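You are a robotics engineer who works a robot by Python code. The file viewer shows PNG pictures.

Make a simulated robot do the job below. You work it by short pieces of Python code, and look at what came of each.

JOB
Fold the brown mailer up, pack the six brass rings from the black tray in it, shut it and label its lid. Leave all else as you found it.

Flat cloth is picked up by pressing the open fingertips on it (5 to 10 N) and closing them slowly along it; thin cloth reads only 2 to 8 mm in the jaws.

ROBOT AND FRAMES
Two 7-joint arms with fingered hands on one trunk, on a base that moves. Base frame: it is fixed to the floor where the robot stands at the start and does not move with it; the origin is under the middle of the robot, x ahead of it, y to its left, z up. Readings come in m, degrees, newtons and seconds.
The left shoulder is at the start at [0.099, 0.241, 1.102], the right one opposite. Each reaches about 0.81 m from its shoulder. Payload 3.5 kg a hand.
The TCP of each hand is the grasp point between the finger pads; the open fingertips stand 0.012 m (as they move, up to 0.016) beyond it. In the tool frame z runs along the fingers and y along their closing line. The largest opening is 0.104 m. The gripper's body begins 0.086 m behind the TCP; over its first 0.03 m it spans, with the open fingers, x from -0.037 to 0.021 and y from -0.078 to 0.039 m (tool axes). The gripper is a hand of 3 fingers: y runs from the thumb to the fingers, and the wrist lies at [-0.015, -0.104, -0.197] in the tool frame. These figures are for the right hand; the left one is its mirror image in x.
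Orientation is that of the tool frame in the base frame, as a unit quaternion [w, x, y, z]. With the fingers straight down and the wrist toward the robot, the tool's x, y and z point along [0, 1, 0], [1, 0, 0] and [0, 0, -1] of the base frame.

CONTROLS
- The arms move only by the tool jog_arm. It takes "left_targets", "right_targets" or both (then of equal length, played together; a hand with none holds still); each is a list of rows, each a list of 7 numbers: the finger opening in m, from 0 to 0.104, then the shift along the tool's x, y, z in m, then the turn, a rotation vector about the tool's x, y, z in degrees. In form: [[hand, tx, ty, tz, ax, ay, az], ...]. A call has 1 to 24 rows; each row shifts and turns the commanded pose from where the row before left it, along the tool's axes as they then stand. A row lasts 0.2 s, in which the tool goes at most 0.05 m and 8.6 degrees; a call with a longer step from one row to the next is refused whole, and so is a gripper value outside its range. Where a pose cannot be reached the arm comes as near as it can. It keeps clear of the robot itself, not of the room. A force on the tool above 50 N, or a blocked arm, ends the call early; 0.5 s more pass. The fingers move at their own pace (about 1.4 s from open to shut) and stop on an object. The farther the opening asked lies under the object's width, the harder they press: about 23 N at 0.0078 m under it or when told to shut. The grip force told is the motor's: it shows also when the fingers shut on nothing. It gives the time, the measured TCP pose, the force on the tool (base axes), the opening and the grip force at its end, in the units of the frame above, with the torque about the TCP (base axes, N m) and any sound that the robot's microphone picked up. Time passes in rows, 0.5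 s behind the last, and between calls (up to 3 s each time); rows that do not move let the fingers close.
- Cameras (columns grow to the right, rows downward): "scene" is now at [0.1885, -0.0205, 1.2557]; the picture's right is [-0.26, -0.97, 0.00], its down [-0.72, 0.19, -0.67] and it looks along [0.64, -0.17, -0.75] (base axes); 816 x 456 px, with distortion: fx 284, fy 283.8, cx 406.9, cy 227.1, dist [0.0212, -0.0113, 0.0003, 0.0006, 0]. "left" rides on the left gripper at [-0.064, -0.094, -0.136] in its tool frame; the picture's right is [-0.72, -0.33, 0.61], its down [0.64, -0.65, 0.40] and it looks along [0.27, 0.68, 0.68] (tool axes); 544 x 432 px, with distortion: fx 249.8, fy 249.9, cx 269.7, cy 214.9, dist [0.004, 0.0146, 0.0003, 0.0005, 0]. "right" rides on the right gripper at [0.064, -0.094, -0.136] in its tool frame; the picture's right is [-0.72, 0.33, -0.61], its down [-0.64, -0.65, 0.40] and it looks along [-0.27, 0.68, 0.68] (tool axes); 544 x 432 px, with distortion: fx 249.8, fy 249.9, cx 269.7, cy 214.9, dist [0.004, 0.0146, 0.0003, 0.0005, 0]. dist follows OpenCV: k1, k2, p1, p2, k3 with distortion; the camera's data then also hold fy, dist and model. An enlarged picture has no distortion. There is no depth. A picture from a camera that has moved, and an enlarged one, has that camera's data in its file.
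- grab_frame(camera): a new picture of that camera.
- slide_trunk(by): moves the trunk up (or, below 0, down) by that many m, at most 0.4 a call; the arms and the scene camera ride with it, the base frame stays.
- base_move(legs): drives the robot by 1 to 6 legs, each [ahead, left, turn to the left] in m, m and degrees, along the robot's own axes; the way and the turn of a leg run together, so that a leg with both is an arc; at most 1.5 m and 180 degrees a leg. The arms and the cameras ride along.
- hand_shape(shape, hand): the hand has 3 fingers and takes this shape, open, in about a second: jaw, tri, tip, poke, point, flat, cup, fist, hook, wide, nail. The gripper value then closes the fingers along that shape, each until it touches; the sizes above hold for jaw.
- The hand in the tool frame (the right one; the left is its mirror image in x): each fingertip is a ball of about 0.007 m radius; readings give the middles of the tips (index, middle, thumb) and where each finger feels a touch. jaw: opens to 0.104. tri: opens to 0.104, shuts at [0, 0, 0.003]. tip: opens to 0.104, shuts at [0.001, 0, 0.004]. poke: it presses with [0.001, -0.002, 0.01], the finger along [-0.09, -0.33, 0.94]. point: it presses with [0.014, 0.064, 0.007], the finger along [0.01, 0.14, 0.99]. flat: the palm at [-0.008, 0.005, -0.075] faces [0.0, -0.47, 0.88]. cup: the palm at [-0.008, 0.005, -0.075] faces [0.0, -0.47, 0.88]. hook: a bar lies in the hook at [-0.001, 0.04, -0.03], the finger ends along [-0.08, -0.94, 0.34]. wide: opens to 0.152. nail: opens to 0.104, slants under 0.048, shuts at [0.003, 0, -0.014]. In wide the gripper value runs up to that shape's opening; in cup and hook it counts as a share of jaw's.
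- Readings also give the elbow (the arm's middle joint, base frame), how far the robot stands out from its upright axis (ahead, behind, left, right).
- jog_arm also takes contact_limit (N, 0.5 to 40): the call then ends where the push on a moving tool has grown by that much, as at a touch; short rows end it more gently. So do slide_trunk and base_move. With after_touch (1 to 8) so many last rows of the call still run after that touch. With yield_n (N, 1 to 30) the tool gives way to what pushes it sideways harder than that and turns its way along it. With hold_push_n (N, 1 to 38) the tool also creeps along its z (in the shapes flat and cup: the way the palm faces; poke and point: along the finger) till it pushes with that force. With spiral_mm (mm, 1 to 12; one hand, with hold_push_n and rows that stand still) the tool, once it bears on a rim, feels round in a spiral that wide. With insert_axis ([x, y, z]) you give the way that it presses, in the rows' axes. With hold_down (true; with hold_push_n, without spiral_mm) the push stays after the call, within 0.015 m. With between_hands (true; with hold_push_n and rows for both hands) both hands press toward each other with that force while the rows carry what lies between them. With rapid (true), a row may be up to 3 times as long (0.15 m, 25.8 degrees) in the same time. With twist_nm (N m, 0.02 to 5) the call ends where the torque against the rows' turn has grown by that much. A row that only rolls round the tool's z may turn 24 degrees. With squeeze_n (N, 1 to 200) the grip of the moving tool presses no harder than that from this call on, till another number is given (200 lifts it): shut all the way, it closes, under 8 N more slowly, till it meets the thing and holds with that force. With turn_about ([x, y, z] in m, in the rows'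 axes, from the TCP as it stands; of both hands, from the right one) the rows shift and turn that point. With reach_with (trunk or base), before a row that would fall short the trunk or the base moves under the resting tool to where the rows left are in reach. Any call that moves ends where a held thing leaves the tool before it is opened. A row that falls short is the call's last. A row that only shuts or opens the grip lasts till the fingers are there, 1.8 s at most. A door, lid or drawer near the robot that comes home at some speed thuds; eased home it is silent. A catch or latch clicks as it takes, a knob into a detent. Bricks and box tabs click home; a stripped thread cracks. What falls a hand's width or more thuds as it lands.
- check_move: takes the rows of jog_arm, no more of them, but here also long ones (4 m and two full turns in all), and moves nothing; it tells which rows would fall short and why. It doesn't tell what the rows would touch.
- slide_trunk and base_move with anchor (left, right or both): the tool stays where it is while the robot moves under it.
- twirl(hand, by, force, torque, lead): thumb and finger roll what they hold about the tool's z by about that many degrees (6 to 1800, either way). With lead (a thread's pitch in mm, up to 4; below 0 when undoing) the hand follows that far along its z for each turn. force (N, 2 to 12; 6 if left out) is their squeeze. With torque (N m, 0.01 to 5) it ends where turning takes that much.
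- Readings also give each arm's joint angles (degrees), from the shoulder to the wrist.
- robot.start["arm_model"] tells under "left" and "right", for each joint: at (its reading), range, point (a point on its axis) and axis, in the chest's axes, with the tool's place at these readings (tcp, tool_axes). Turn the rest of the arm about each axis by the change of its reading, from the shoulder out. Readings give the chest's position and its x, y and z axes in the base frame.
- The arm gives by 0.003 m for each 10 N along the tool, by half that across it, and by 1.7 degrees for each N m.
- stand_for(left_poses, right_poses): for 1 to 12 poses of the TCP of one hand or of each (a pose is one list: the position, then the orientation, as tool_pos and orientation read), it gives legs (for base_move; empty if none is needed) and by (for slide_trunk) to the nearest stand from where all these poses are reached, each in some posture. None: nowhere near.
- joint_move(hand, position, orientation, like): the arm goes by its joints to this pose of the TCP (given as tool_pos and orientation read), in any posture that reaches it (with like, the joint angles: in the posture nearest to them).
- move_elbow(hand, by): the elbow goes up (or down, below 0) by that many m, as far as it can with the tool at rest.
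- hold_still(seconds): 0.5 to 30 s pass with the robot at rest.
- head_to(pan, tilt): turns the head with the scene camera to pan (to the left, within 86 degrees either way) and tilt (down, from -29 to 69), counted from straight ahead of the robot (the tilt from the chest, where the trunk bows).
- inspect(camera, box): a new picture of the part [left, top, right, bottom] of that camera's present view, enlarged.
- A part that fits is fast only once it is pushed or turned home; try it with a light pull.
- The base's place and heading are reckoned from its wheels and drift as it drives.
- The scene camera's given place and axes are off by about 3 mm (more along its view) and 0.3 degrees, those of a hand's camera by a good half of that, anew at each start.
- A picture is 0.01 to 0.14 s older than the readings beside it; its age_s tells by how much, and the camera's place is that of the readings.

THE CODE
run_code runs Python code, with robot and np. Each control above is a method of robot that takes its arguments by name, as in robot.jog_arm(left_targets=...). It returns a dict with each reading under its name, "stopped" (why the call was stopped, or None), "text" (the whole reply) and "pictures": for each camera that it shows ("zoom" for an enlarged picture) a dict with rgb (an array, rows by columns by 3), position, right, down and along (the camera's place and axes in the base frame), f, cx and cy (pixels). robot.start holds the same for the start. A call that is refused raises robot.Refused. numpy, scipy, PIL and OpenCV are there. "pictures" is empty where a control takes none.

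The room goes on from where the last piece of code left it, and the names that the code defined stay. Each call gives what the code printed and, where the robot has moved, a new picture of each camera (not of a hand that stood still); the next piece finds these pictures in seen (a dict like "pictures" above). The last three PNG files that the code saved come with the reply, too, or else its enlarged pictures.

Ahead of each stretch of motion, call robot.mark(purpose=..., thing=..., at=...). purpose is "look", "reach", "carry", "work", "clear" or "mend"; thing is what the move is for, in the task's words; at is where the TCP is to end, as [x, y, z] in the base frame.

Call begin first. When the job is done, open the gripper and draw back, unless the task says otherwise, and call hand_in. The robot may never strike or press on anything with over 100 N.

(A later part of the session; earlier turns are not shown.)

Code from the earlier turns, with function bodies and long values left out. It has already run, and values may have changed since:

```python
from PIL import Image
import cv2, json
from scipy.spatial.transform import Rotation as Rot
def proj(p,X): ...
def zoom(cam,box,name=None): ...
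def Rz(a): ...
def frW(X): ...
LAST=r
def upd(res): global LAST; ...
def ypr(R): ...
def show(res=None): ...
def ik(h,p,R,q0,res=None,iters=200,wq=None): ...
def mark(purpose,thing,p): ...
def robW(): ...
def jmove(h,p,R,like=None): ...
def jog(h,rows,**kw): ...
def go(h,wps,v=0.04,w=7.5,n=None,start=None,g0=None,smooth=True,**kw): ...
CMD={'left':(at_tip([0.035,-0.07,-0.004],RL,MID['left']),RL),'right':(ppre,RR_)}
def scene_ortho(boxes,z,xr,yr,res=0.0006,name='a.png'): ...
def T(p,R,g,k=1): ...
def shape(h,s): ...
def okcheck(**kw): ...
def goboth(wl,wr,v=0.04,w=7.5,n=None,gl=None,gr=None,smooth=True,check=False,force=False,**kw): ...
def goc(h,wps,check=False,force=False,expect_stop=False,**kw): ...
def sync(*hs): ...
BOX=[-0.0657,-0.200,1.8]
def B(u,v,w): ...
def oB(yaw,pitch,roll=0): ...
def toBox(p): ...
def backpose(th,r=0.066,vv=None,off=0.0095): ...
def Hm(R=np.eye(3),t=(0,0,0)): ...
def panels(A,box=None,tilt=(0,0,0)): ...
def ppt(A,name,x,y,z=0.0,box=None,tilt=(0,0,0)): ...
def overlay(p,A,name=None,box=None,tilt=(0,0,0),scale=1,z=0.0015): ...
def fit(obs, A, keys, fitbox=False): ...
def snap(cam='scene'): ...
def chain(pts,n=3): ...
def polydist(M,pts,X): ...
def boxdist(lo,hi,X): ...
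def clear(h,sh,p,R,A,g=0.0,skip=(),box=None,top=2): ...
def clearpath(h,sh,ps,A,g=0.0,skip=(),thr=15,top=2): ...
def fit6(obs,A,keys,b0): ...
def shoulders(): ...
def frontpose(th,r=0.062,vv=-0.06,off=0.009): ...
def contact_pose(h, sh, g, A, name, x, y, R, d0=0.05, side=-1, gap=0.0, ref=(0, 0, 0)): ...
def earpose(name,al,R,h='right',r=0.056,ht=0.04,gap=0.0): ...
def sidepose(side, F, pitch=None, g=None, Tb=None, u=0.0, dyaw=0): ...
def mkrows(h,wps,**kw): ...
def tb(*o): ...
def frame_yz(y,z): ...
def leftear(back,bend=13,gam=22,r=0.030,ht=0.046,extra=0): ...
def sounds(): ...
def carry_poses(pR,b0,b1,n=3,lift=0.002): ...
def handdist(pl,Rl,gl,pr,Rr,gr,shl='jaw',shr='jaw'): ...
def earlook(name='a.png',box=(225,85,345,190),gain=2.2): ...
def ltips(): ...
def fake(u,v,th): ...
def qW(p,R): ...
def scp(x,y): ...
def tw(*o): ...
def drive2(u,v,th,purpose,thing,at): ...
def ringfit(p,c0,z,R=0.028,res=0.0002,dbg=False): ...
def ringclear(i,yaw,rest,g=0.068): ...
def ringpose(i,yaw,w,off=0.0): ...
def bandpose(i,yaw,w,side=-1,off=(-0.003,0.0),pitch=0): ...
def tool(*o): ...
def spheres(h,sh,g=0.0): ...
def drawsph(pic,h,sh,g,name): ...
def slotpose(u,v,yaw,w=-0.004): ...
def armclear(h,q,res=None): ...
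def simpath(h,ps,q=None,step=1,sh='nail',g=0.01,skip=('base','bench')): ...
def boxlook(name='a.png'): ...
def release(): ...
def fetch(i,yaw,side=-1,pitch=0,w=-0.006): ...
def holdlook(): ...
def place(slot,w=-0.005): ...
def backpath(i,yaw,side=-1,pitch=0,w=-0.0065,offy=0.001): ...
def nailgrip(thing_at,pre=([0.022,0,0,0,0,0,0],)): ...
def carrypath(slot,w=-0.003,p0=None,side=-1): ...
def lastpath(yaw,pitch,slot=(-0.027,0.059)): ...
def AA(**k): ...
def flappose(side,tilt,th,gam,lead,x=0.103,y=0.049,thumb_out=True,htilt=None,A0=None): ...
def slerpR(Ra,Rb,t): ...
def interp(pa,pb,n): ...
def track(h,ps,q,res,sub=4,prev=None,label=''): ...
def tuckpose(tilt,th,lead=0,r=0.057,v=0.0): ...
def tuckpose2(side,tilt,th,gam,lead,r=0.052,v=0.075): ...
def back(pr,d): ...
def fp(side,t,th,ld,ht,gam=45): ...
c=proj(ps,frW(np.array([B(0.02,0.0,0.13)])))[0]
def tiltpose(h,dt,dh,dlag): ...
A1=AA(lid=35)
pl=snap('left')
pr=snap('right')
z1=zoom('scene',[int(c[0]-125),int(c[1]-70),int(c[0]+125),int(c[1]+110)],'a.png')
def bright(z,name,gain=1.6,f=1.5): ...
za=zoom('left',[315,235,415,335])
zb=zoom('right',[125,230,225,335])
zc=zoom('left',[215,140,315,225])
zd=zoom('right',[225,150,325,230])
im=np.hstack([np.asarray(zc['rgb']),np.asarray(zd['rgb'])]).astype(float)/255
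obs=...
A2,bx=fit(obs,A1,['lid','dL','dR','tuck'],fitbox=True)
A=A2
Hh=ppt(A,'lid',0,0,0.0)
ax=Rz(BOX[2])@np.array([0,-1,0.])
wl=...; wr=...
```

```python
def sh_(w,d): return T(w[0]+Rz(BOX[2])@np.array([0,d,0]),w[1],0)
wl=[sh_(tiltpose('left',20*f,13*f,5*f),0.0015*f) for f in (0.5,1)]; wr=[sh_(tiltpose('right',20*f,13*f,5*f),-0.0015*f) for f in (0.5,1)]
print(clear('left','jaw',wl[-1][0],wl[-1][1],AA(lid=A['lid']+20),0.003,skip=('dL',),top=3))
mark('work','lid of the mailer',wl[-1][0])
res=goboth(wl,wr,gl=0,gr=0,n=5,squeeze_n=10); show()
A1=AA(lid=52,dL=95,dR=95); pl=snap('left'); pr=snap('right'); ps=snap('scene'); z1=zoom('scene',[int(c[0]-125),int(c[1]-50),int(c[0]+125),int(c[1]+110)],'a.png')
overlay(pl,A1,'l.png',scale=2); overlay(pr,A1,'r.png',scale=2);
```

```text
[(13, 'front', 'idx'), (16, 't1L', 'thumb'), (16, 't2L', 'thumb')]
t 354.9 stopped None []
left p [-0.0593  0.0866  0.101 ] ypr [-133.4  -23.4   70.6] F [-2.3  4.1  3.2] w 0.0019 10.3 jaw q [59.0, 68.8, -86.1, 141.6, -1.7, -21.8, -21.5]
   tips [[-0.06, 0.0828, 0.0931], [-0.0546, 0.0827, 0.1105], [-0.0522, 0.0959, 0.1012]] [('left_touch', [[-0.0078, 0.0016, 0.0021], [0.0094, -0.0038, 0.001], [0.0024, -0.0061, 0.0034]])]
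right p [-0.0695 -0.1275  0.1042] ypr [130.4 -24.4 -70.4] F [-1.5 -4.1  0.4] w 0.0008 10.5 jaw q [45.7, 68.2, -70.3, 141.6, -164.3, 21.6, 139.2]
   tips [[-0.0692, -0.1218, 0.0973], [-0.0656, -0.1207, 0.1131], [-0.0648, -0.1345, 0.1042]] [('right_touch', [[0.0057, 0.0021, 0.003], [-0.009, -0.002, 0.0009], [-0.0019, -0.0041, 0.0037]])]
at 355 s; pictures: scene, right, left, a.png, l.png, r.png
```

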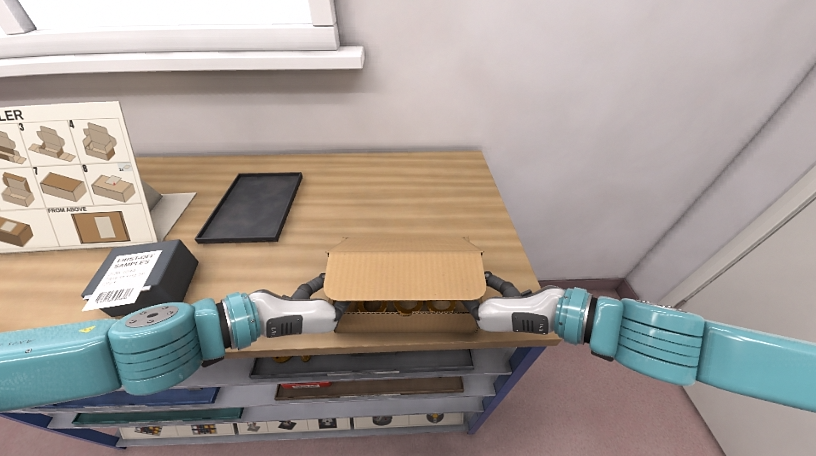

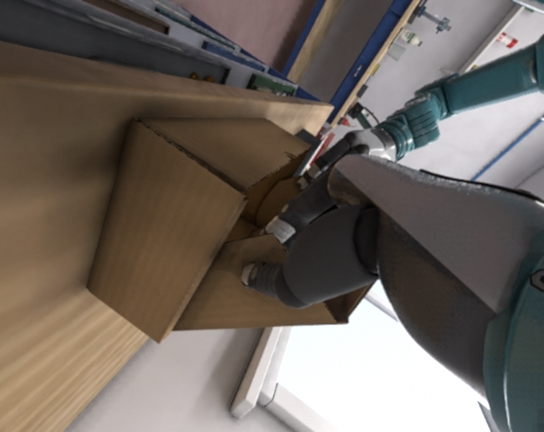

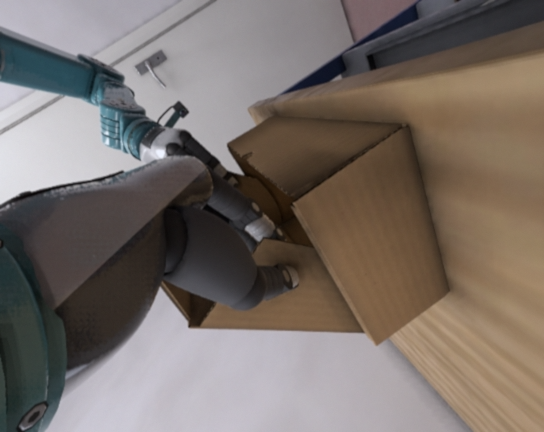

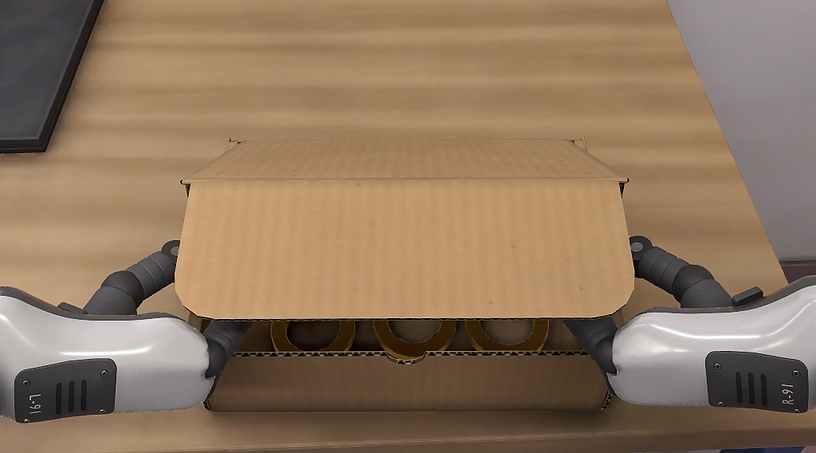

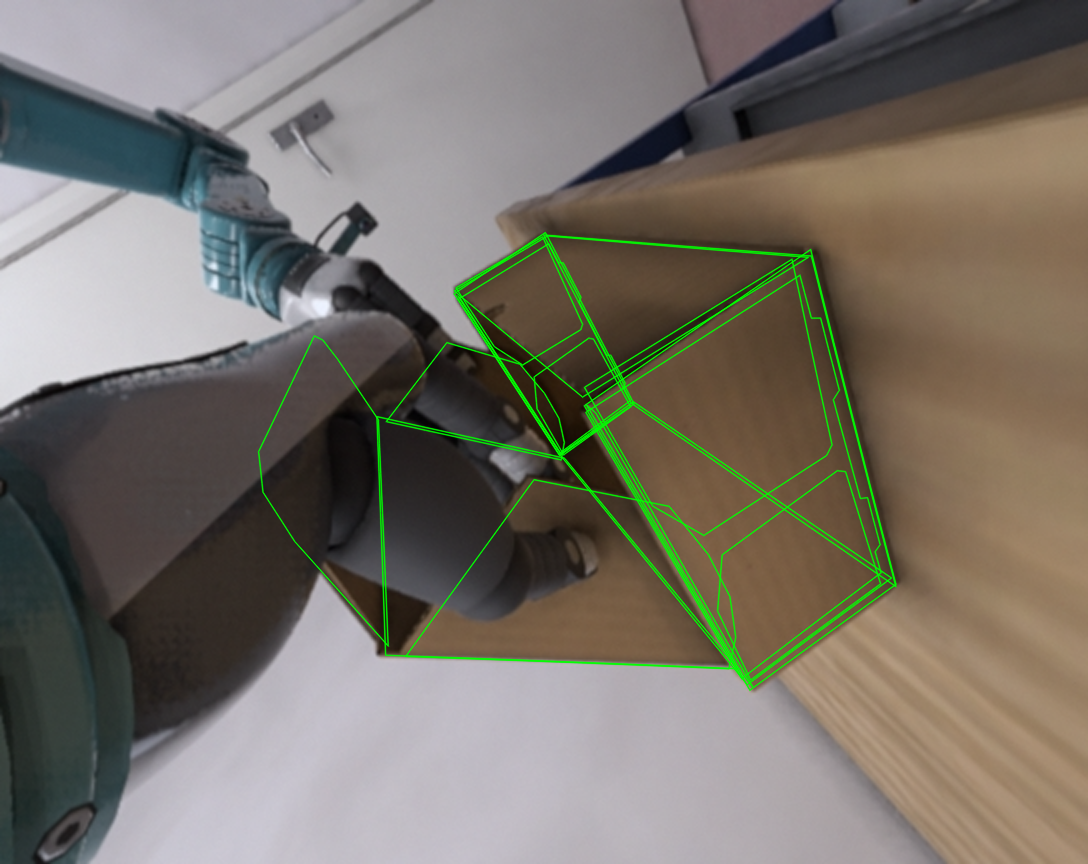

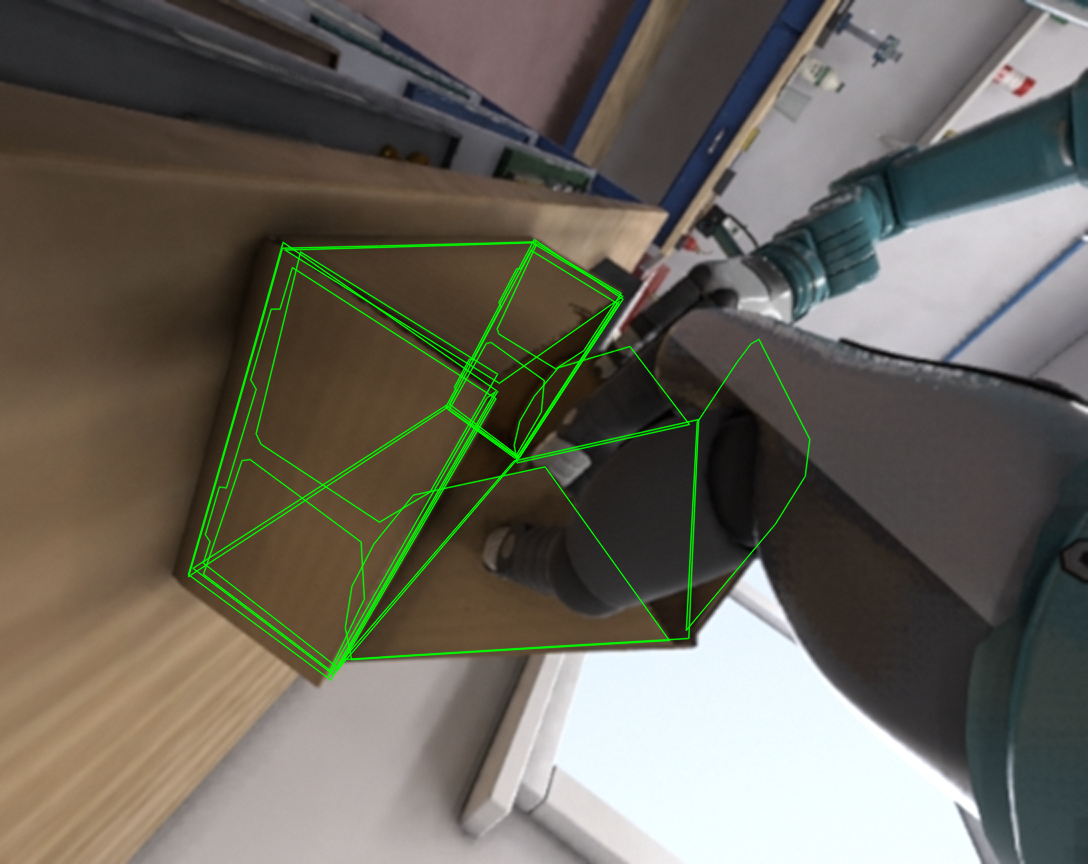

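```python
obs=[(z1,209,411,'sL',-0.08,0.0,-0.0015),(z1,604,410,'sR',-0.08,0.0,-0.0015),(z1,404,354,'front',-0.077,0,0),
     (z1,181,183,'lid',0.1535,0.1115,0),(z1,629,182,'lid',0.1535,-0.1115,0),(z1,213,319,'tuck',0.072,0.086,0),(z1,598,319,'tuck',0.072,-0.086,0),
     (pl,376,345,'sL',0.0795,0.078,-0.0015),(pr,160,343,'sR',0.0795,-0.078,-0.0015),(pl,189,327,'lid',0.1535,0.1115,-0.0015),(pr,348,322,'lid',0.1535,-0.1115,-0.0015),(pl,408,124,'sL',-0.08,0,-0.0015),(pr,135,119,'sR',-0.08,0,-0.0015)]
A2,bx=fit(obs,A1,['lid','tuck'],fitbox=True); A=A2; BOX[:]=bx
def lidpress(t,x=0.078,v=-0.035,R=None,gap=0.0):
    R=oB(95,8) if R is None else R
    p,nm,d=contact_pose('right','jaw',0.0,AA(lid=t),'lid',x,v,R,gap=gap,ref=(-0.002,0.001,0.0035)); return p,R
def peel(h):
    s=1 if h=='left' else -1; p,R=CMD[h]; U=Rz(BOX[2])
    return [T(p+U@[-0.002,-s*0.002,0.001],Rz(-s*4)@R,0.034,4),T(p+U@[-0.018,s*0.004,0.005],Rz(-s*16)@R,0.04,1.2),T(p+U@[-0.036,s*0.030,0.008],Rz(-s*24)@R,0.04)]
pk=peel('right'); P0=lidpress(A['lid'],gap=0.001)
wr=pk+[T(B(-0.06,-0.185,0.15),slerpR(pk[-1][1],P0[1],0.3),0.02),T(B(-0.015,-0.14,0.205),slerpR(pk[-1][1],P0[1],0.7),0.0),T(P0[0]+[0.004,-0.02,0.045],P0[1],0.0),T(*P0,0.0,1.8)]
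psx=goc('right',wr,g0=0.034,w=8,check=True); simpath('right',psx,step=1,sh='jaw',g=0.04);
```

```text
{'lid': 52.0, 'tuck': 45.6, 'u_mm': -28.8, 'v_mm': -20.6, 'ang': -2.6} res [-1.1, 2.1, 2.0, 3.1, 2.5, 3.4, 4.3, 0.9, -2.2, 1.8, 1.2, -0.5, -1.2, -0.5, 0.6, 2.3, 2.1, -0.2, 2.2, 3.4, -3.2, 1.1, 0.5, 0.6, 1.4, 2.1]
18 rows True
0 [-0.067 -0.126  0.102] [  50.   68.  -74.  140. -160.   20.  136.] 0.0 [-0.33 -0.52  0.23] [(124, 'tuck'), (148, 'lid')] [(11, 'dR', 'idx')]
1 [-0.068 -0.126  0.103] [  53.   69.  -77.  139. -156.   17.  132.] 0.0 [-0.33 -0.52  0.24] [(126, 'tuck'), (149, 'lid')] [(11, 'dR', 'idx')]
2 [-0.074 -0.127  0.104] [  71.   71.  -94.  137. -141.    8.  119.] 0.0 [-0.33 -0.53  0.27] [(136, 'tuck'), (154, 'lid')] [(8, 'dR', 'idx')]
3 [-0.085 -0.131  0.107] [ 106.   69. -133.  135. -133.   -6.  114.] 0.0 [-0.31 -0.53  0.33] [(149, 'tuck'), (163, 'bench')] [(7, 'dR', 'idx')]
4 [-0.104 -0.156  0.11 ] [ 119.   70. -147.  132. -164.  -19.  141.] 0.008 [-0.32 -0.53  0.35] [(164, 'bench'), (177, 'tuck')] [(16, 'front', 'idx')]
5 [-0.103 -0.176  0.118] [ 120.   71. -147.  132. -164.  -17.  149.] 0.028 [-0.32 -0.53  0.35] [(170, 'bench'), (180, 'tuck')] [(28, 'sR', 'idx')]
6 [-0.101 -0.193  0.132] [ 123.   71. -147.  132. -164.  -16.  158.] 0.049 [-0.32 -0.53  0.35] [(179, 'bench'), (180, 'tuck')] [(39, 'tuck', 'mid')]
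7 [-0.098 -0.202  0.146] [ 126.   69. -147.  132. -164.  -14.  169.] 0.065 [-0.32 -0.53  0.36] [(177, 'tuck'), (184, 'lid')] [(42, 'tuck', 'mid')]
8 [-0.093 -0.201  0.161] [ 126.   70. -147.  133. -164.  -11.  172.] 0.078 [-0.32 -0.53  0.36] [(177, 'tuck'), (185, 'lid')] [(39, 'tuck', 'mid')]
9 [-0.083 -0.193  0.177] [ 127.   72. -147.  136. -164.   -8.  172.] 0.1 [-0.33 -0.53  0.36] [(178, 'tuck'), (188, 'lid')] [(29, 'lid', 'mid')]
10 [-0.07  -0.181  0.193] [ 127.   69. -120.  124.  -43.   40.   88.] 0.0 [-0.31 -0.52  0.38] [(224, 'lid'), (228, 'dR')] [(25, 'lid', 'idx')]
11 [-0.057 -0.167  0.203] [ 128.   61. -120.  118.  -40.   42.   96.] 0.0 [-0.29 -0.51  0.4 ] [(220, 'lid'), (223, 'tuck')] [(23, 'lid', 'idx')]
12 [-0.042 -0.15   0.203] [ 128.   54. -120.  112.  -36.   43.  102.] 0.0 [-0.26 -0.48  0.42] [(211, 'lid'), (214, 'dR')] [(28, 'lid', 'idx')]
13 [-0.022 -0.121  0.198] [ 125.   44. -120.  104.  -33.   44.  107.] 0.0 [-0.22 -0.45  0.43] [(196, 'lid'), (198, 'dR')] [(37, 'lid', 'idx')]
14 [-0.005 -0.092  0.19 ] [ 123.   36. -119.   96.  -29.   46.  112.] 0.0 [-0.19 -0.41  0.43] [(184, 'lid'), (186, 'dR')] [(42, 'lid', 'idx')]
15 [-0.    -0.074  0.18 ] [ 121.   31. -120.   91.  -27.   47.  115.] 0.0 [-0.18 -0.39  0.43] [(175, 'lid'), (176, 'dR')] [(37, 'lid', 'idx')]
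16 [-0.001 -0.064  0.162] [ 119.   30. -120.   91.  -27.   44.  115.] 0.0 [-0.17 -0.39  0.42] [(156, 'lid'), (157, 'dR')] [(23, 'lid', 'idx')]
17 [-0.004 -0.058  0.139] [ 117.   29. -121.   92.  -28.   41.  114.] 0.0 [-0.17 -0.38  0.41] [(133, 'lid'), (134, 'dR')] [(2, 'lid', 'idx')]
at 355 s; pictures: scene
```

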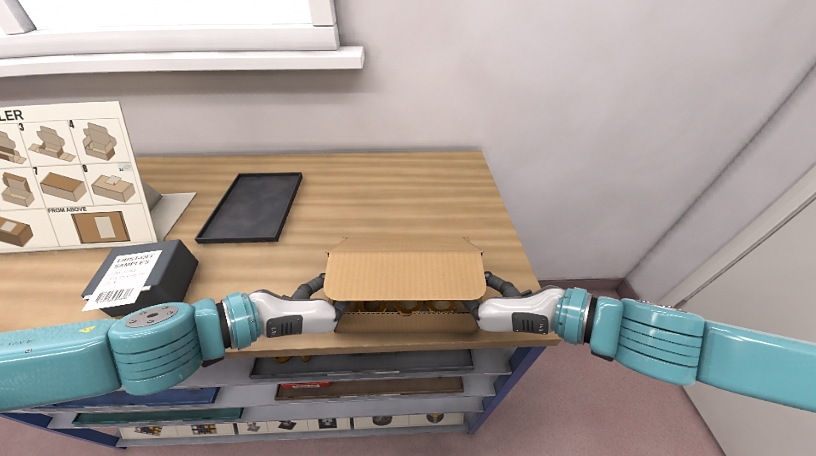

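```python
def peel(h):
    s=1 if h=='left' else -1; p,R=CMD[h]; U=Rz(BOX[2]); dn=lambda a: Rot.from_rotvec(ax*np.radians(-a)).as_matrix()
    return [T(p+U@[-0.002,-s*0.002,0.001],dn(4)@Rz(-s*3)@R,0.034,4),T(p+U@[-0.016,s*0.004,0.003],dn(16)@Rz(-s*13)@R,0.04,1.2),T(p+U@[-0.036,s*0.030,0.006],dn(30)@Rz(-s*20)@R,0.04)]
pk=peel('right')
wr=pk+[T(B(-0.06,-0.185,0.15),slerpR(pk[-1][1],P0[1],0.35),0.02),T(B(-0.012,-0.135,0.20),slerpR(pk[-1][1],P0[1],0.75),0.0),T(P0[0]+[0.004,-0.02,0.04],P0[1],0.0),T(*P0,0.0,1.8)]
psx=goc('right',wr,g0=0.034,w=8,check=True); simpath('right',psx,step=1,sh='jaw',g=0.04)
for p,R in psx[:7]: print(clear('right','jaw',p,R,A,0.038,top=4))
```

```text
17 rows True
0 [-0.067 -0.126  0.102] [  51.   68.  -74.  140. -158.   21.  136.] 0.0 [-0.33 -0.52  0.23] [(123, 'tuck'), (147, 'lid')] [(11, 'dR', 'idx')]
1 [-0.068 -0.126  0.103] [  54.   68.  -77.  140. -153.   20.  134.] 0.0 [-0.33 -0.52  0.24] [(124, 'tuck'), (146, 'lid')] [(11, 'dR', 'idx')]
2 [-0.069 -0.126  0.103] [  63.   69.  -83.  139. -142.   17.  127.] 0.0 [-0.32 -0.52  0.26] [(127, 'tuck'), (146, 'lid')] [(10, 'dR', 'idx')]
3 [-0.075 -0.127  0.104] [  83.   70. -103.  136. -114.   10.  107.] 0.0 [-0.31 -0.53  0.29] [(134, 'tuck'), (148, 'lid')] [(9, 'dR', 'idx')]
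4 [-0.082 -0.131  0.105] [  89.   71. -106.  133.  -67.   13.   66.] 0.0 [-0.31 -0.53  0.3 ] [(143, 'tuck'), (152, 'lid')] [(6, 'tuck', 'mid')]
5 [-0.094 -0.139  0.106] [ 83.  73. -98. 131. -51.  23.  55.] 0.0 [-0.32 -0.53  0.29] [(157, 'tuck'), (162, 'lid')] [(8, 'tuck', 'mid')]
6 [-0.104 -0.154  0.108] [ 81.  74. -94. 126. -40.  34.  49.] 0.0 [-0.33 -0.53  0.29] [(176, 'tuck'), (177, 'lid')] [(15, 'dR', 'mid')]
7 [-0.103 -0.174  0.117] [ 85.  76. -94. 125. -41.  39.  59.] 0.0 [-0.34 -0.54  0.3 ] [(194, 'lid'), (195, 'tuck')] [(23, 'tuck', 'mid')]
8 [-0.1   -0.197  0.137] [ 91.  78. -94. 124. -42.  45.  71.] 0.0 [-0.35 -0.54  0.31] [(217, 'lid'), (219, 'tuck')] [(37, 'tuck', 'mid')]
9 [-0.094 -0.201  0.156] [ 96.  76. -93. 122. -44.  49.  85.] 0.0 [-0.34 -0.54  0.32] [(225, 'lid'), (228, 'dR')] [(39, 'lid', 'mid')]
10 [-0.078 -0.188  0.179] [101.  70. -93. 119. -47.  52.  99.] 0.0 [-0.3  -0.52  0.34] [(222, 'lid'), (225, 'dR')] [(24, 'lid', 'mid')]
11 [-0.056 -0.166  0.196] [105.  61. -94. 112. -48.  54. 111.] 0.0 [-0.27 -0.5   0.35] [(217, 'lid'), (220, 'dR')] [(19, 'lid', 'idx')]
12 [-0.035 -0.14   0.198] [107.  52. -95. 106. -48.  55. 119.] 0.0 [-0.23 -0.48  0.36] [(204, 'lid'), (207, 'dR')] [(30, 'lid', 'idx')]
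13 [-0.011 -0.102  0.189] [107.  42. -97.  97. -48.  55. 124.] 0.0 [-0.19 -0.44  0.37] [(186, 'lid'), (188, 'dR')] [(38, 'lid', 'idx')]
14 [-0.    -0.077  0.177] [106.  36. -99.  91. -48.  55. 128.] 0.0 [-0.17 -0.41  0.37] [(173, 'lid'), (174, 'dR')] [(35, 'lid', 'idx')]
15 [-0.001 -0.064  0.161] [ 105.   34. -100.   91.  -49.   52.  129.] 0.0 [-0.17 -0.4   0.36] [(155, 'lid'), (156, 'dR')] [(22, 'lid', 'idx')]
16 [-0.004 -0.058  0.139] [ 103.   33. -101.   92.  -51.   49.  129.] 0.0 [-0.16 -0.4   0.35] [(133, 'lid'), (134, 'dR')] [(2, 'lid', 'idx')]
[(10, 'dR', 'idx'), (14, 'tuck', 'palm'), (15, 'front', 'idx'), (22, 'sR', 'thumb')]
[(10, 'dR', 'idx'), (12, 'tuck', 'palm'), (17, 'front', 'idx'), (22, 'sR', 'thumb')]
[(10, 'dR', 'idx'), (11, 'tuck', 'palm'), (19, 'front', 'idx'), (21, 'sR', 'thumb')]
[(8, 'dR', 'idx'), (9, 'tuck', 'mid'), (20, 'front', 'idx'), (21, 'sR', 'thumb')]
[(6, 'tuck', 'mid'), (7, 'dR', 'idx'), (20, 'front', 'idx'), (21, 'sR', 'thumb')]
[(8, 'dR', 'mid'), (9, 'tuck', 'mid'), (19, 'front', 'idx'), (21, 't1R', 'idx')]
[(15, 'dR', 'mid'), (17, 'tuck', 'mid'), (22, 'front', 'idx'), (22, 'sR', 'idx')]
at 355 s; pictures: scene
```

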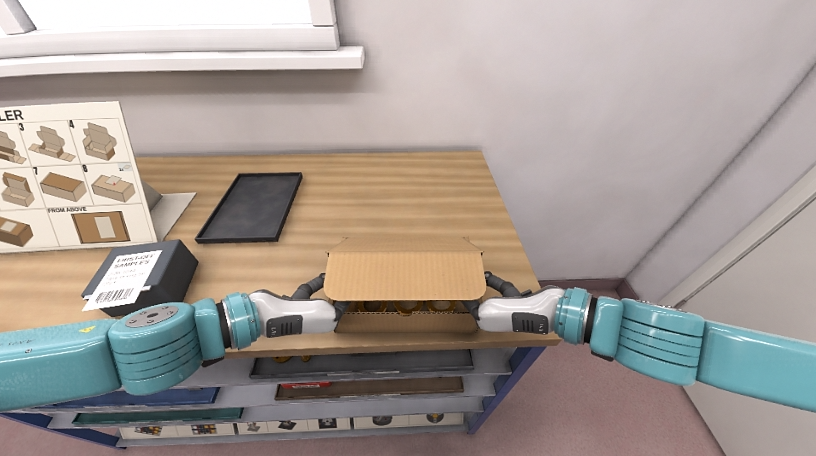

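```python
mark('reach','lid of the mailer',P0[0])
res=jog('right',[[0.03,0,0,0,0,0,0]],squeeze_n=200)
wr[0]=T(wr[0][0],wr[0][1],0.036,2)
res=goc('right',wr,g0=0.034,w=8); show()
pl=snap('left'); pr=snap('right'); ps=snap('scene'); z1=zoom('scene',[int(c[0]-125),int(c[1]-50),int(c[0]+125),int(c[1]+110)],'a.png')
overlay(pr,A,'r.png',scale=2); overlay(z1,A,'c.png');
```

```text
t 360.0 stopped None []
left p [-0.0578  0.0858  0.101 ] ypr [-133.4  -23.7   70.3] F [-2.1  1.7  1.4] w 0.0027 9.0 jaw q [60.5, 69.0, -86.6, 142.4, 0.0, -22.6, -22.3]
   tips [[-0.0577, 0.0823, 0.0956], [-0.0529, 0.0816, 0.1103], [-0.052, 0.0956, 0.1013]] [('left_touch', [[-0.0062, 0.0005, 0.0003], [0.0097, -0.0042, 0.0009], [0.0008, -0.0062, 0.0039]])]
right p [-0.0061 -0.0574  0.1406] ypr [92.3  8.   0.2] F [-0.5 -0.4 -0.1] w 0.0001 22.6 jaw q [100.9, 34.2, -96.3, 93.6, -54.6, 51.7, 132.0]
   tips [[-0.0128, -0.0526, 0.1373], [0.0047, -0.0541, 0.1367], [-0.0058, -0.0631, 0.1377]] []
at 360 s; pictures: scene, right, a.png, r.png, c.png
```

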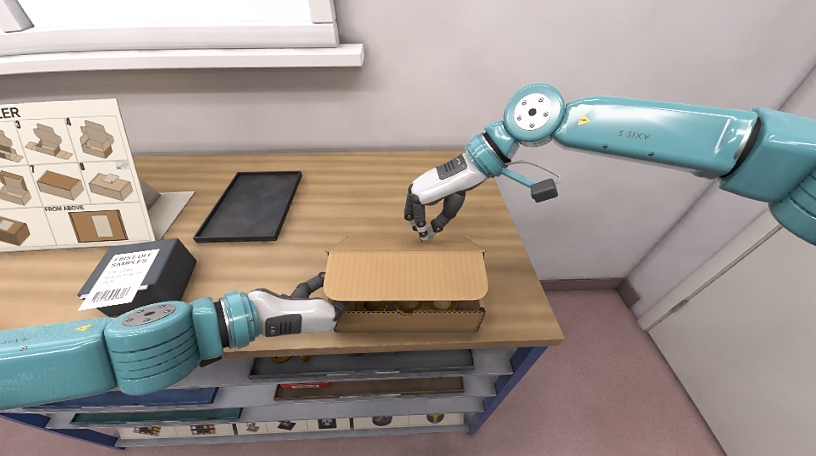

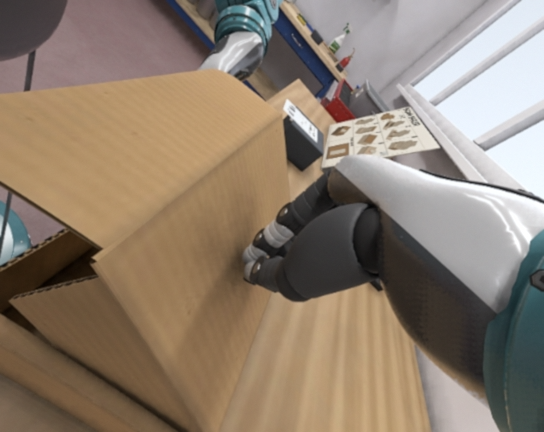

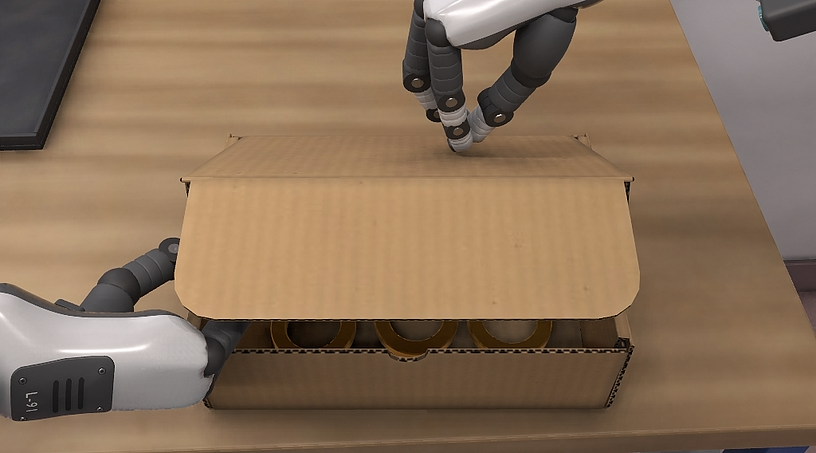

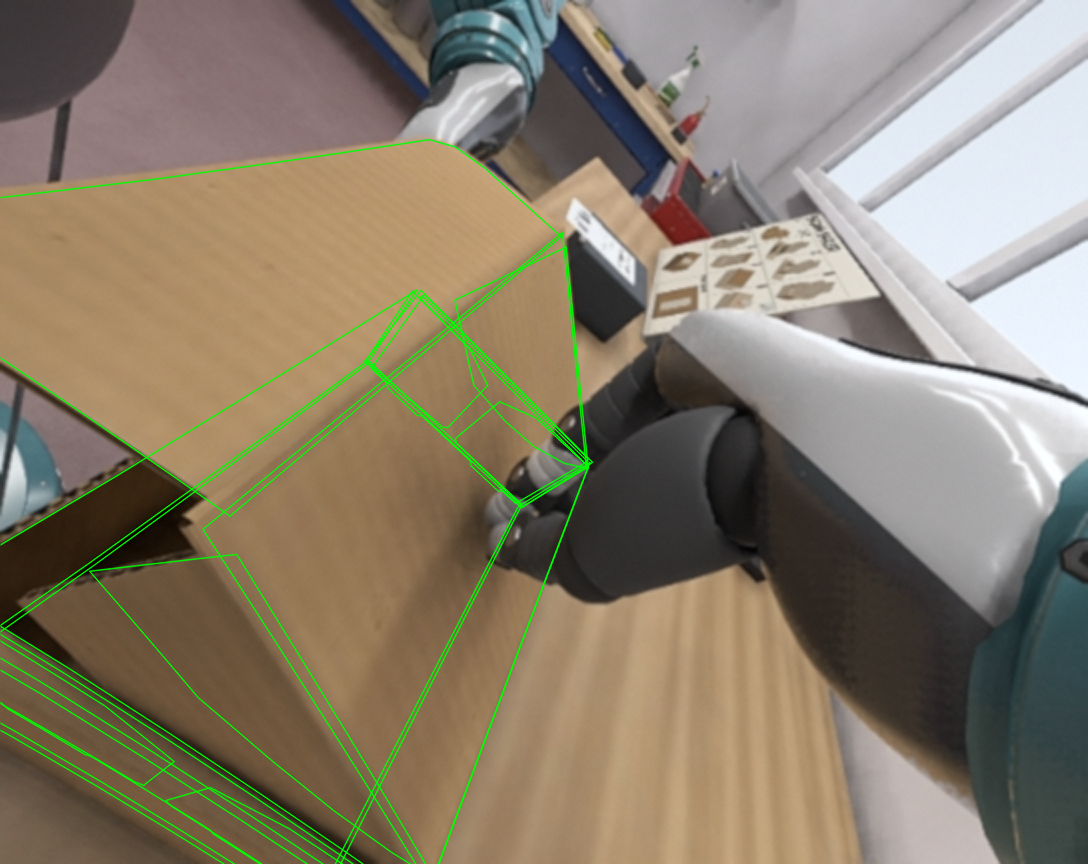

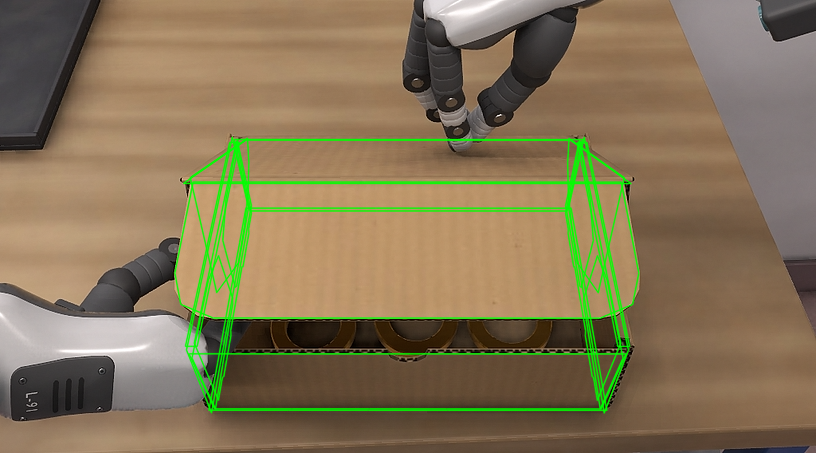

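```python
A.update(dR=89)
def rotv(a): return Rot.from_rotvec(ax*np.radians(a)).as_matrix()
def tuckpush(t,th,r,roll,v=0.035,gap=0.0):
    R=rotv(roll)@oB(-90,30)
    p,nm,d=contact_pose('left','jaw',0.0,AA(lid=t,tuck=th),'tuck',r,v,R,gap=gap,ref=(0.002,0.001,0.0035)); return p,R,nm
SEQ=[(52,45.5,0.052,28),(54,70,0.052,38),(57,92,0.050,48),(60,104,0.047,55),(64,108,0.043,58),(69,103,0.036,58)]
for t,th,r,roll in SEQ:
    p,R,nm=tuckpush(t,th,r,roll); a=AA(lid=t,tuck=th); pr_=lidpress(t)
    q,e,el=ik('left',p,R,[80,70,-90,135,70,-40,-50])
    print(t,th,toBox(p).round(3),nm,'tip',toBox(ppt(a,'tuck',0.072,0,-0.0015)).round(4),clear('left','jaw',p,R,a,0.0,skip=('tuck',),top=2),handdist(p,R,0,pr_[0],pr_[1],0),q.round(0),round(e,3))
pk=peel('left'); T0=tuckpush(*SEQ[0],gap=0.003)
wl=pk+[T(B(-0.085,0.178,0.15),slerpR(pk[-1][1],T0[1],0.4),0.02),T(B(-0.095,0.12,0.198),slerpR(pk[-1][1],T0[1],0.8),0.0),T(T0[0]+[0,0.02,0.02],T0[1],0.0),T(T0[0],T0[1],0.0,1.8)]
wl[0]=T(wl[0][0],wl[0][1],0.036,2)
psx=goc('left',wl,g0=0.034,w=8,check=True); simpath('left',psx,step=1,sh='jaw',g=0.036)
```

```text
52 45.5 [-0.096  0.038  0.181] thumb tip [-0.1116 -0.      0.1659] [(40, 'lid', 'mid'), (71, 'dL', 'thumb')] (93, 'mid', 'idx') [ 82.  63. -82. 142.  84. -23. -31.] 0.0
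54 70 [-0.097  0.038  0.152] thumb tip [-0.1044  0.      0.1304] [(38, 'lid', 'mid'), (63, 'dL', 'thumb')] (94, 'mid', 'idx') [ 74.  64. -84. 144.  60. -18. -26.] 0.001
57 92 [-0.088  0.038  0.126] thumb tip [-0.0873 -0.      0.1016] [(34, 'lid', 'mid'), (38, 'front', 'thumb')] (90, 'mid', 'idx') [ 60.  63. -79. 143.  43. -16. -29.] 0.0
60 104 [-0.081  0.038  0.114] thumb tip [-0.0747 -0.      0.0866] [(25, 'front', 'idx'), (31, 'lid', 'mid')] (84, 'mid', 'idx') [ 53.  62. -77. 141.  33. -13. -31.] 0.0
64 108 [-0.079  0.038  0.105] thumb tip [-0.0702 -0.      0.0748] [(16, 'front', 'idx'), (26, 'lid', 'mid')] (82, 'mid', 'idx') [ 49.  62. -76. 140.  28. -12. -32.] 0.0
69 103 [-0.084  0.038  0.099] thumb tip [-0.0757 -0.      0.0626] [(11, 'front', 'idx'), (20, 'lid', 'mid')] (82, 'mid', 'idx') [ 47.  62. -75. 140.  26. -12. -31.] 0.0
12 rows True
0 [-0.06   0.085  0.1  ] [ 68.  70. -92. 141.  10. -19. -27.] 0.0 [-0.27  0.5   0.26] [(121, 'tuck'), (144, 'dispenser')] [(10, 'dL', 'thumb')]
1 [-0.063  0.086  0.101] [  82.   70. -104.  139.   26.  -12.  -35.] 0.0 [-0.26  0.5   0.28] [(126, 'tuck'), (145, 'dispenser')] [(10, 'dL', 'thumb')]
2 [-0.069  0.089  0.102] [ 107.   68. -129.  136.   43.   -2.  -44.] 0.0 [-0.25  0.5   0.33] [(134, 'tuck'), (146, 'dispenser')] [(9, 'tuck', 'mid')]
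3 [-0.077  0.094  0.103] [ 124.   62. -147.  133.   31.   10.  -24.] 0.0 [-0.24  0.49  0.37] [(143, 'dispenser'), (144, 'tuck')] [(7, 'tuck', 'mid')]
4 [-0.087  0.107  0.104] [ 126.   64. -147.  130.    3.   20.    9.] 0.0 [-0.25  0.49  0.37] [(132, 'dispenser'), (161, 'tuck')] [(8, 'dL', 'mid')]
5 [-0.096  0.129  0.111] [ 128.   70. -147.  128.   -8.   29.   24.] 0.0 [-0.27  0.51  0.36] [(123, 'dispenser'), (186, 'tuck')] [(21, 'tuck', 'mid')]
6 [-0.104  0.16   0.143] [ 137.   82. -147.  129.  -23.   37.   48.] 0.0 [-0.33  0.53  0.34] [(142, 'dispenser'), (217, 'bench')] [(37, 'tuck', 'mid')]
7 [-0.112  0.146  0.173] [ 143.   83. -147.  134.  -26.   35.   62.] 0.0 [-0.33  0.53  0.34] [(173, 'dispenser'), (226, 'tuck')] [(28, 'tuck', 'mid')]
8 [-0.118  0.108  0.196] [ 144.   76. -145.  139.  -21.   24.   70.] 0.0 [-0.31  0.52  0.37] [(206, 'tuck'), (207, 'dispenser')] [(27, 'tuck', 'idx')]
9 [-0.122  0.066  0.202] [ 138.   66. -138.  141.  -14.   12.   71.] 0.0 [-0.27  0.5   0.4 ] [(177, 'tuck'), (186, 'lid')] [(14, 'tuck', 'thumb')]
10 [-0.123  0.035  0.202] [ 132.   60. -132.  142.  -10.    3.   72.] 0.0 [-0.24  0.48  0.41] [(156, 'tuck'), (167, 'lid')] [(13, 'tuck', 'thumb')]
11 [-0.123  0.021  0.183] [ 125.   57. -128.  142.  -11.   -1.   70.] 0.0 [-0.22  0.47  0.39] [(134, 'tuck'), (146, 'lid')] [(-5, 'tuck', 'thumb')]
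at 360 s; pictures: scene
```

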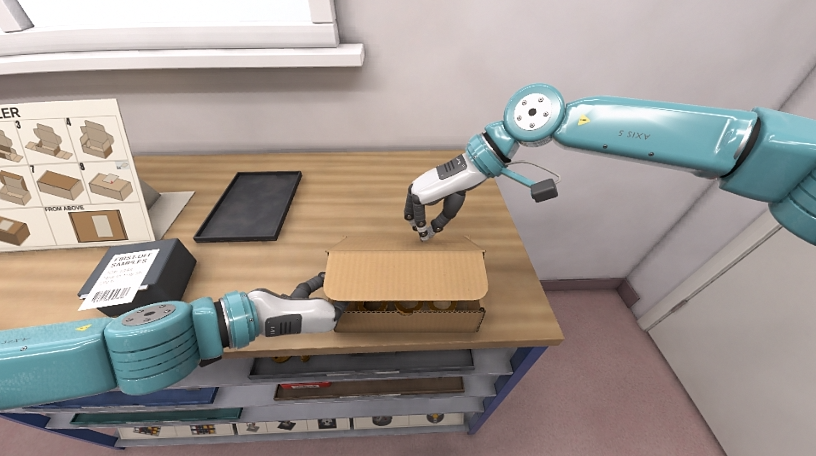

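```python
cW=robW(); st=fake(cW[0]-0.075,cW[1]+0.003,cW[2])
def tuckpush(t,th,r,roll,v=0.035,gap=0.0,pitch=16):
    R=rotv(roll)@oB(-90,pitch)
    p,nm,d=contact_pose('left','jaw',0.0,AA(lid=t,tuck=th),'tuck',r,v,R,gap=gap,ref=(0.002,0.001,0.0035)); return p,R,nm
SEQ=[(52,45.5,0.052,20),(54,70,0.052,30),(57,92,0.050,40),(60,104,0.047,47),(64,108,0.043,50),(69,103,0.036,50)]
pL=(CMD['left'][0]+[-0.075,0.003,0],CMD['left'][1])
for d in (0.0,0.015,0.03,0.045,0.06,0.075): print(d,clear('left','jaw',CMD['left'][0]+[-d,0.04*d,0],pL[1],A,0.032,top=3))
T0=tuckpush(*SEQ[0],gap=0.003)
path=[(pL[0]+[0.0,0.03,0.035],slerpR(pL[1],T0[1],0.35)),(B(-0.105,0.135,0.195),slerpR(pL[1],T0[1],0.75)),(T0[0]+[0,0.02,0.02],T0[1]),T0[:2]]+[tuckpush(*s)[:2] for s in SEQ[1:]]
track('left',path,LAST['left_joint angles'],st,prev=pL,sub=6)
for p,R in path[:4]: print(clear('left','jaw',p,R,A,0.01,top=2))
track('right',[lidpress(t) for t in (52,60,69)]+[lidpress(80,x=0.11),lidpress(90,x=0.135)],LAST['right_joint angles'],st,prev=CMD['right']);
```

```text
0.0 [(11, 'dL', 'idx'), (12, 'front', 'idx'), (17, 'tuck', 'palm')]
0.015 [(10, 'front', 'idx'), (12, 'dL', 'thumb'), (18, 'sL', 'thumb')]
0.03 [(8, 'front', 'idx'), (12, 'dL', 'thumb'), (18, 'sL', 'thumb')]
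0.045 [(7, 'front', 'idx'), (15, 'dL', 'thumb'), (18, 'sL', 'thumb')]
0.06 [(14, 'front', 'idx'), (18, 'sL', 'thumb'), (19, 't1L', 'thumb')]
0.075 [(24, 'front', 'thumb'), (24, 'sL', 'thumb'), (25, 'efL', 'thumb')]
 l 0 [-0.133  0.12   0.135] [  94.   76. -103.  142.   55.  -19.  -42.] 0.0 el [-0.36  0.52  0.31] wr [-0.24  0.27  0.26]
 l 1 [-0.128  0.119  0.194] [109.  71. -99. 133. 107. -33. -55.] 0.0 el [-0.34  0.51  0.34] wr [-0.19  0.27  0.34]
 l 2 [-0.123  0.041  0.202] [ 111.   53. -100.  124.  108.  -32.  -35.] 0.0 el [-0.27  0.45  0.37] wr [-0.16  0.2   0.36]
 l 3 [-0.123  0.021  0.182] [ 111.   49. -103.  124.  101.  -28.  -30.] 0.0 el [-0.25  0.44  0.37] wr [-0.16  0.18  0.34]
 l 4 [-0.123  0.021  0.15 ] [ 106.   51. -107.  130.   69.  -22.  -12.] 0.0 el [-0.25  0.44  0.35] wr [-0.18  0.18  0.3 ]
 l 5 [-0.114  0.02   0.125] [  93.   52. -100.  132.   42.  -25.   -4.] 0.0 el [-0.26  0.45  0.3 ] wr [-0.2   0.18  0.26]
 l 6 [-0.108  0.02   0.113] [ 84.  53. -96. 133.  28. -26.  -3.] 0.0 el [-0.26  0.45  0.27] wr [-0.21  0.18  0.23]
 l 7 [-0.107  0.02   0.105] [ 79.  53. -94. 133.  22. -27.  -2.] 0.0 el [-0.27  0.45  0.26] wr [-0.21  0.18  0.22]
 l 8 [-0.111  0.02   0.099] [ 78.  53. -94. 133.  20. -27.  -2.] 0.0 el [-0.27  0.45  0.25] wr [-0.22  0.18  0.21]
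[(14, 'tuck', 'mid'), (51, 'dL', 'mid')]
[(25, 'tuck', 'idx'), (55, 'lid', 'mid')]
[(22, 'tuck', 'thumb'), (49, 'lid', 'mid')]
[(2, 'tuck', 'thumb'), (39, 'lid', 'mid')]
 r 0 [-0.005 -0.058  0.138] [ 98.  24. -93.  68. -50.  62. 119.] 0.0 el [-0.21 -0.35  0.33] wr [ 0.02 -0.19  0.32]
 r 1 [-0.013 -0.058  0.129] [ 97.  25. -93.  71. -50.  60. 120.] 0.0 el [-0.22 -0.36  0.32] wr [ 0.01 -0.19  0.31]
 r 2 [-0.021 -0.058  0.118] [ 96.  26. -94.  74. -51.  58. 120.] 0.0 el [-0.22 -0.36  0.32] wr [-0.   -0.19  0.3 ]
 r 3 [-0.059 -0.056  0.109] [ 97.  32. -96.  87. -54.  52. 126.] 0.0 el [-0.23 -0.39  0.32] wr [-0.04 -0.19  0.29]
 r 4 [-0.088 -0.055  0.091] [ 96.  35. -99.  95. -58.  47. 130.] 0.0 el [-0.24 -0.4   0.32] wr [-0.07 -0.18  0.27]
at 360 s; pictures: none, as the robot has not moved
```

```python
mark('clear','dust flap of the mailer',pL[0])
res=jog('left',[[0.032,0,0,0,0,0,0]],squeeze_n=200)
res=upd(robot.base_move(legs=[[-0.075,0.0,0.0]],anchor='right')); sync(); show(); print(robW())
pl=snap('left'); pr=snap('right'); ps=snap('scene'); c=proj(ps,frW(np.array([B(0.0,0.0,0.1)])))[0]; z1=zoom('scene',[int(c[0]-110),int(c[1]-60),int(c[0]+110),int(c[1]+62)],'a.png')
overlay(pl,A,'l.png',scale=2); overlay(z1,A,'c.png');
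```

```text
t 364.7 stopped None []
left p [-0.1322  0.0915  0.1009] ypr [-133.2  -23.5   70.4] F [ 0.1 -0.6 -0.6] w 0.033 0.0 jaw q [60.4, 69.2, -86.4, 142.5, 0.1, -22.5, -22.4]
   tips [[-0.1379, 0.0705, 0.0915], [-0.1345, 0.0666, 0.1072], [-0.1205, 0.1132, 0.103]] []
right p [-0.0049 -0.0551  0.1406] ypr [92.4  8.   0.1] F [0.8 0.3 1.3] w 0.0001 23.0 jaw q [97.8, 23.8, -92.5, 67.9, -49.7, 62.5, 119.1]
   tips [[-0.0121, -0.0528, 0.1367], [0.0052, -0.0535, 0.138], [-0.0038, -0.0571, 0.1392]] []
[-0.5435  0.0007 -2.3   ]
at 365 s; pictures: scene, left, a.png, l.png, c.png
```

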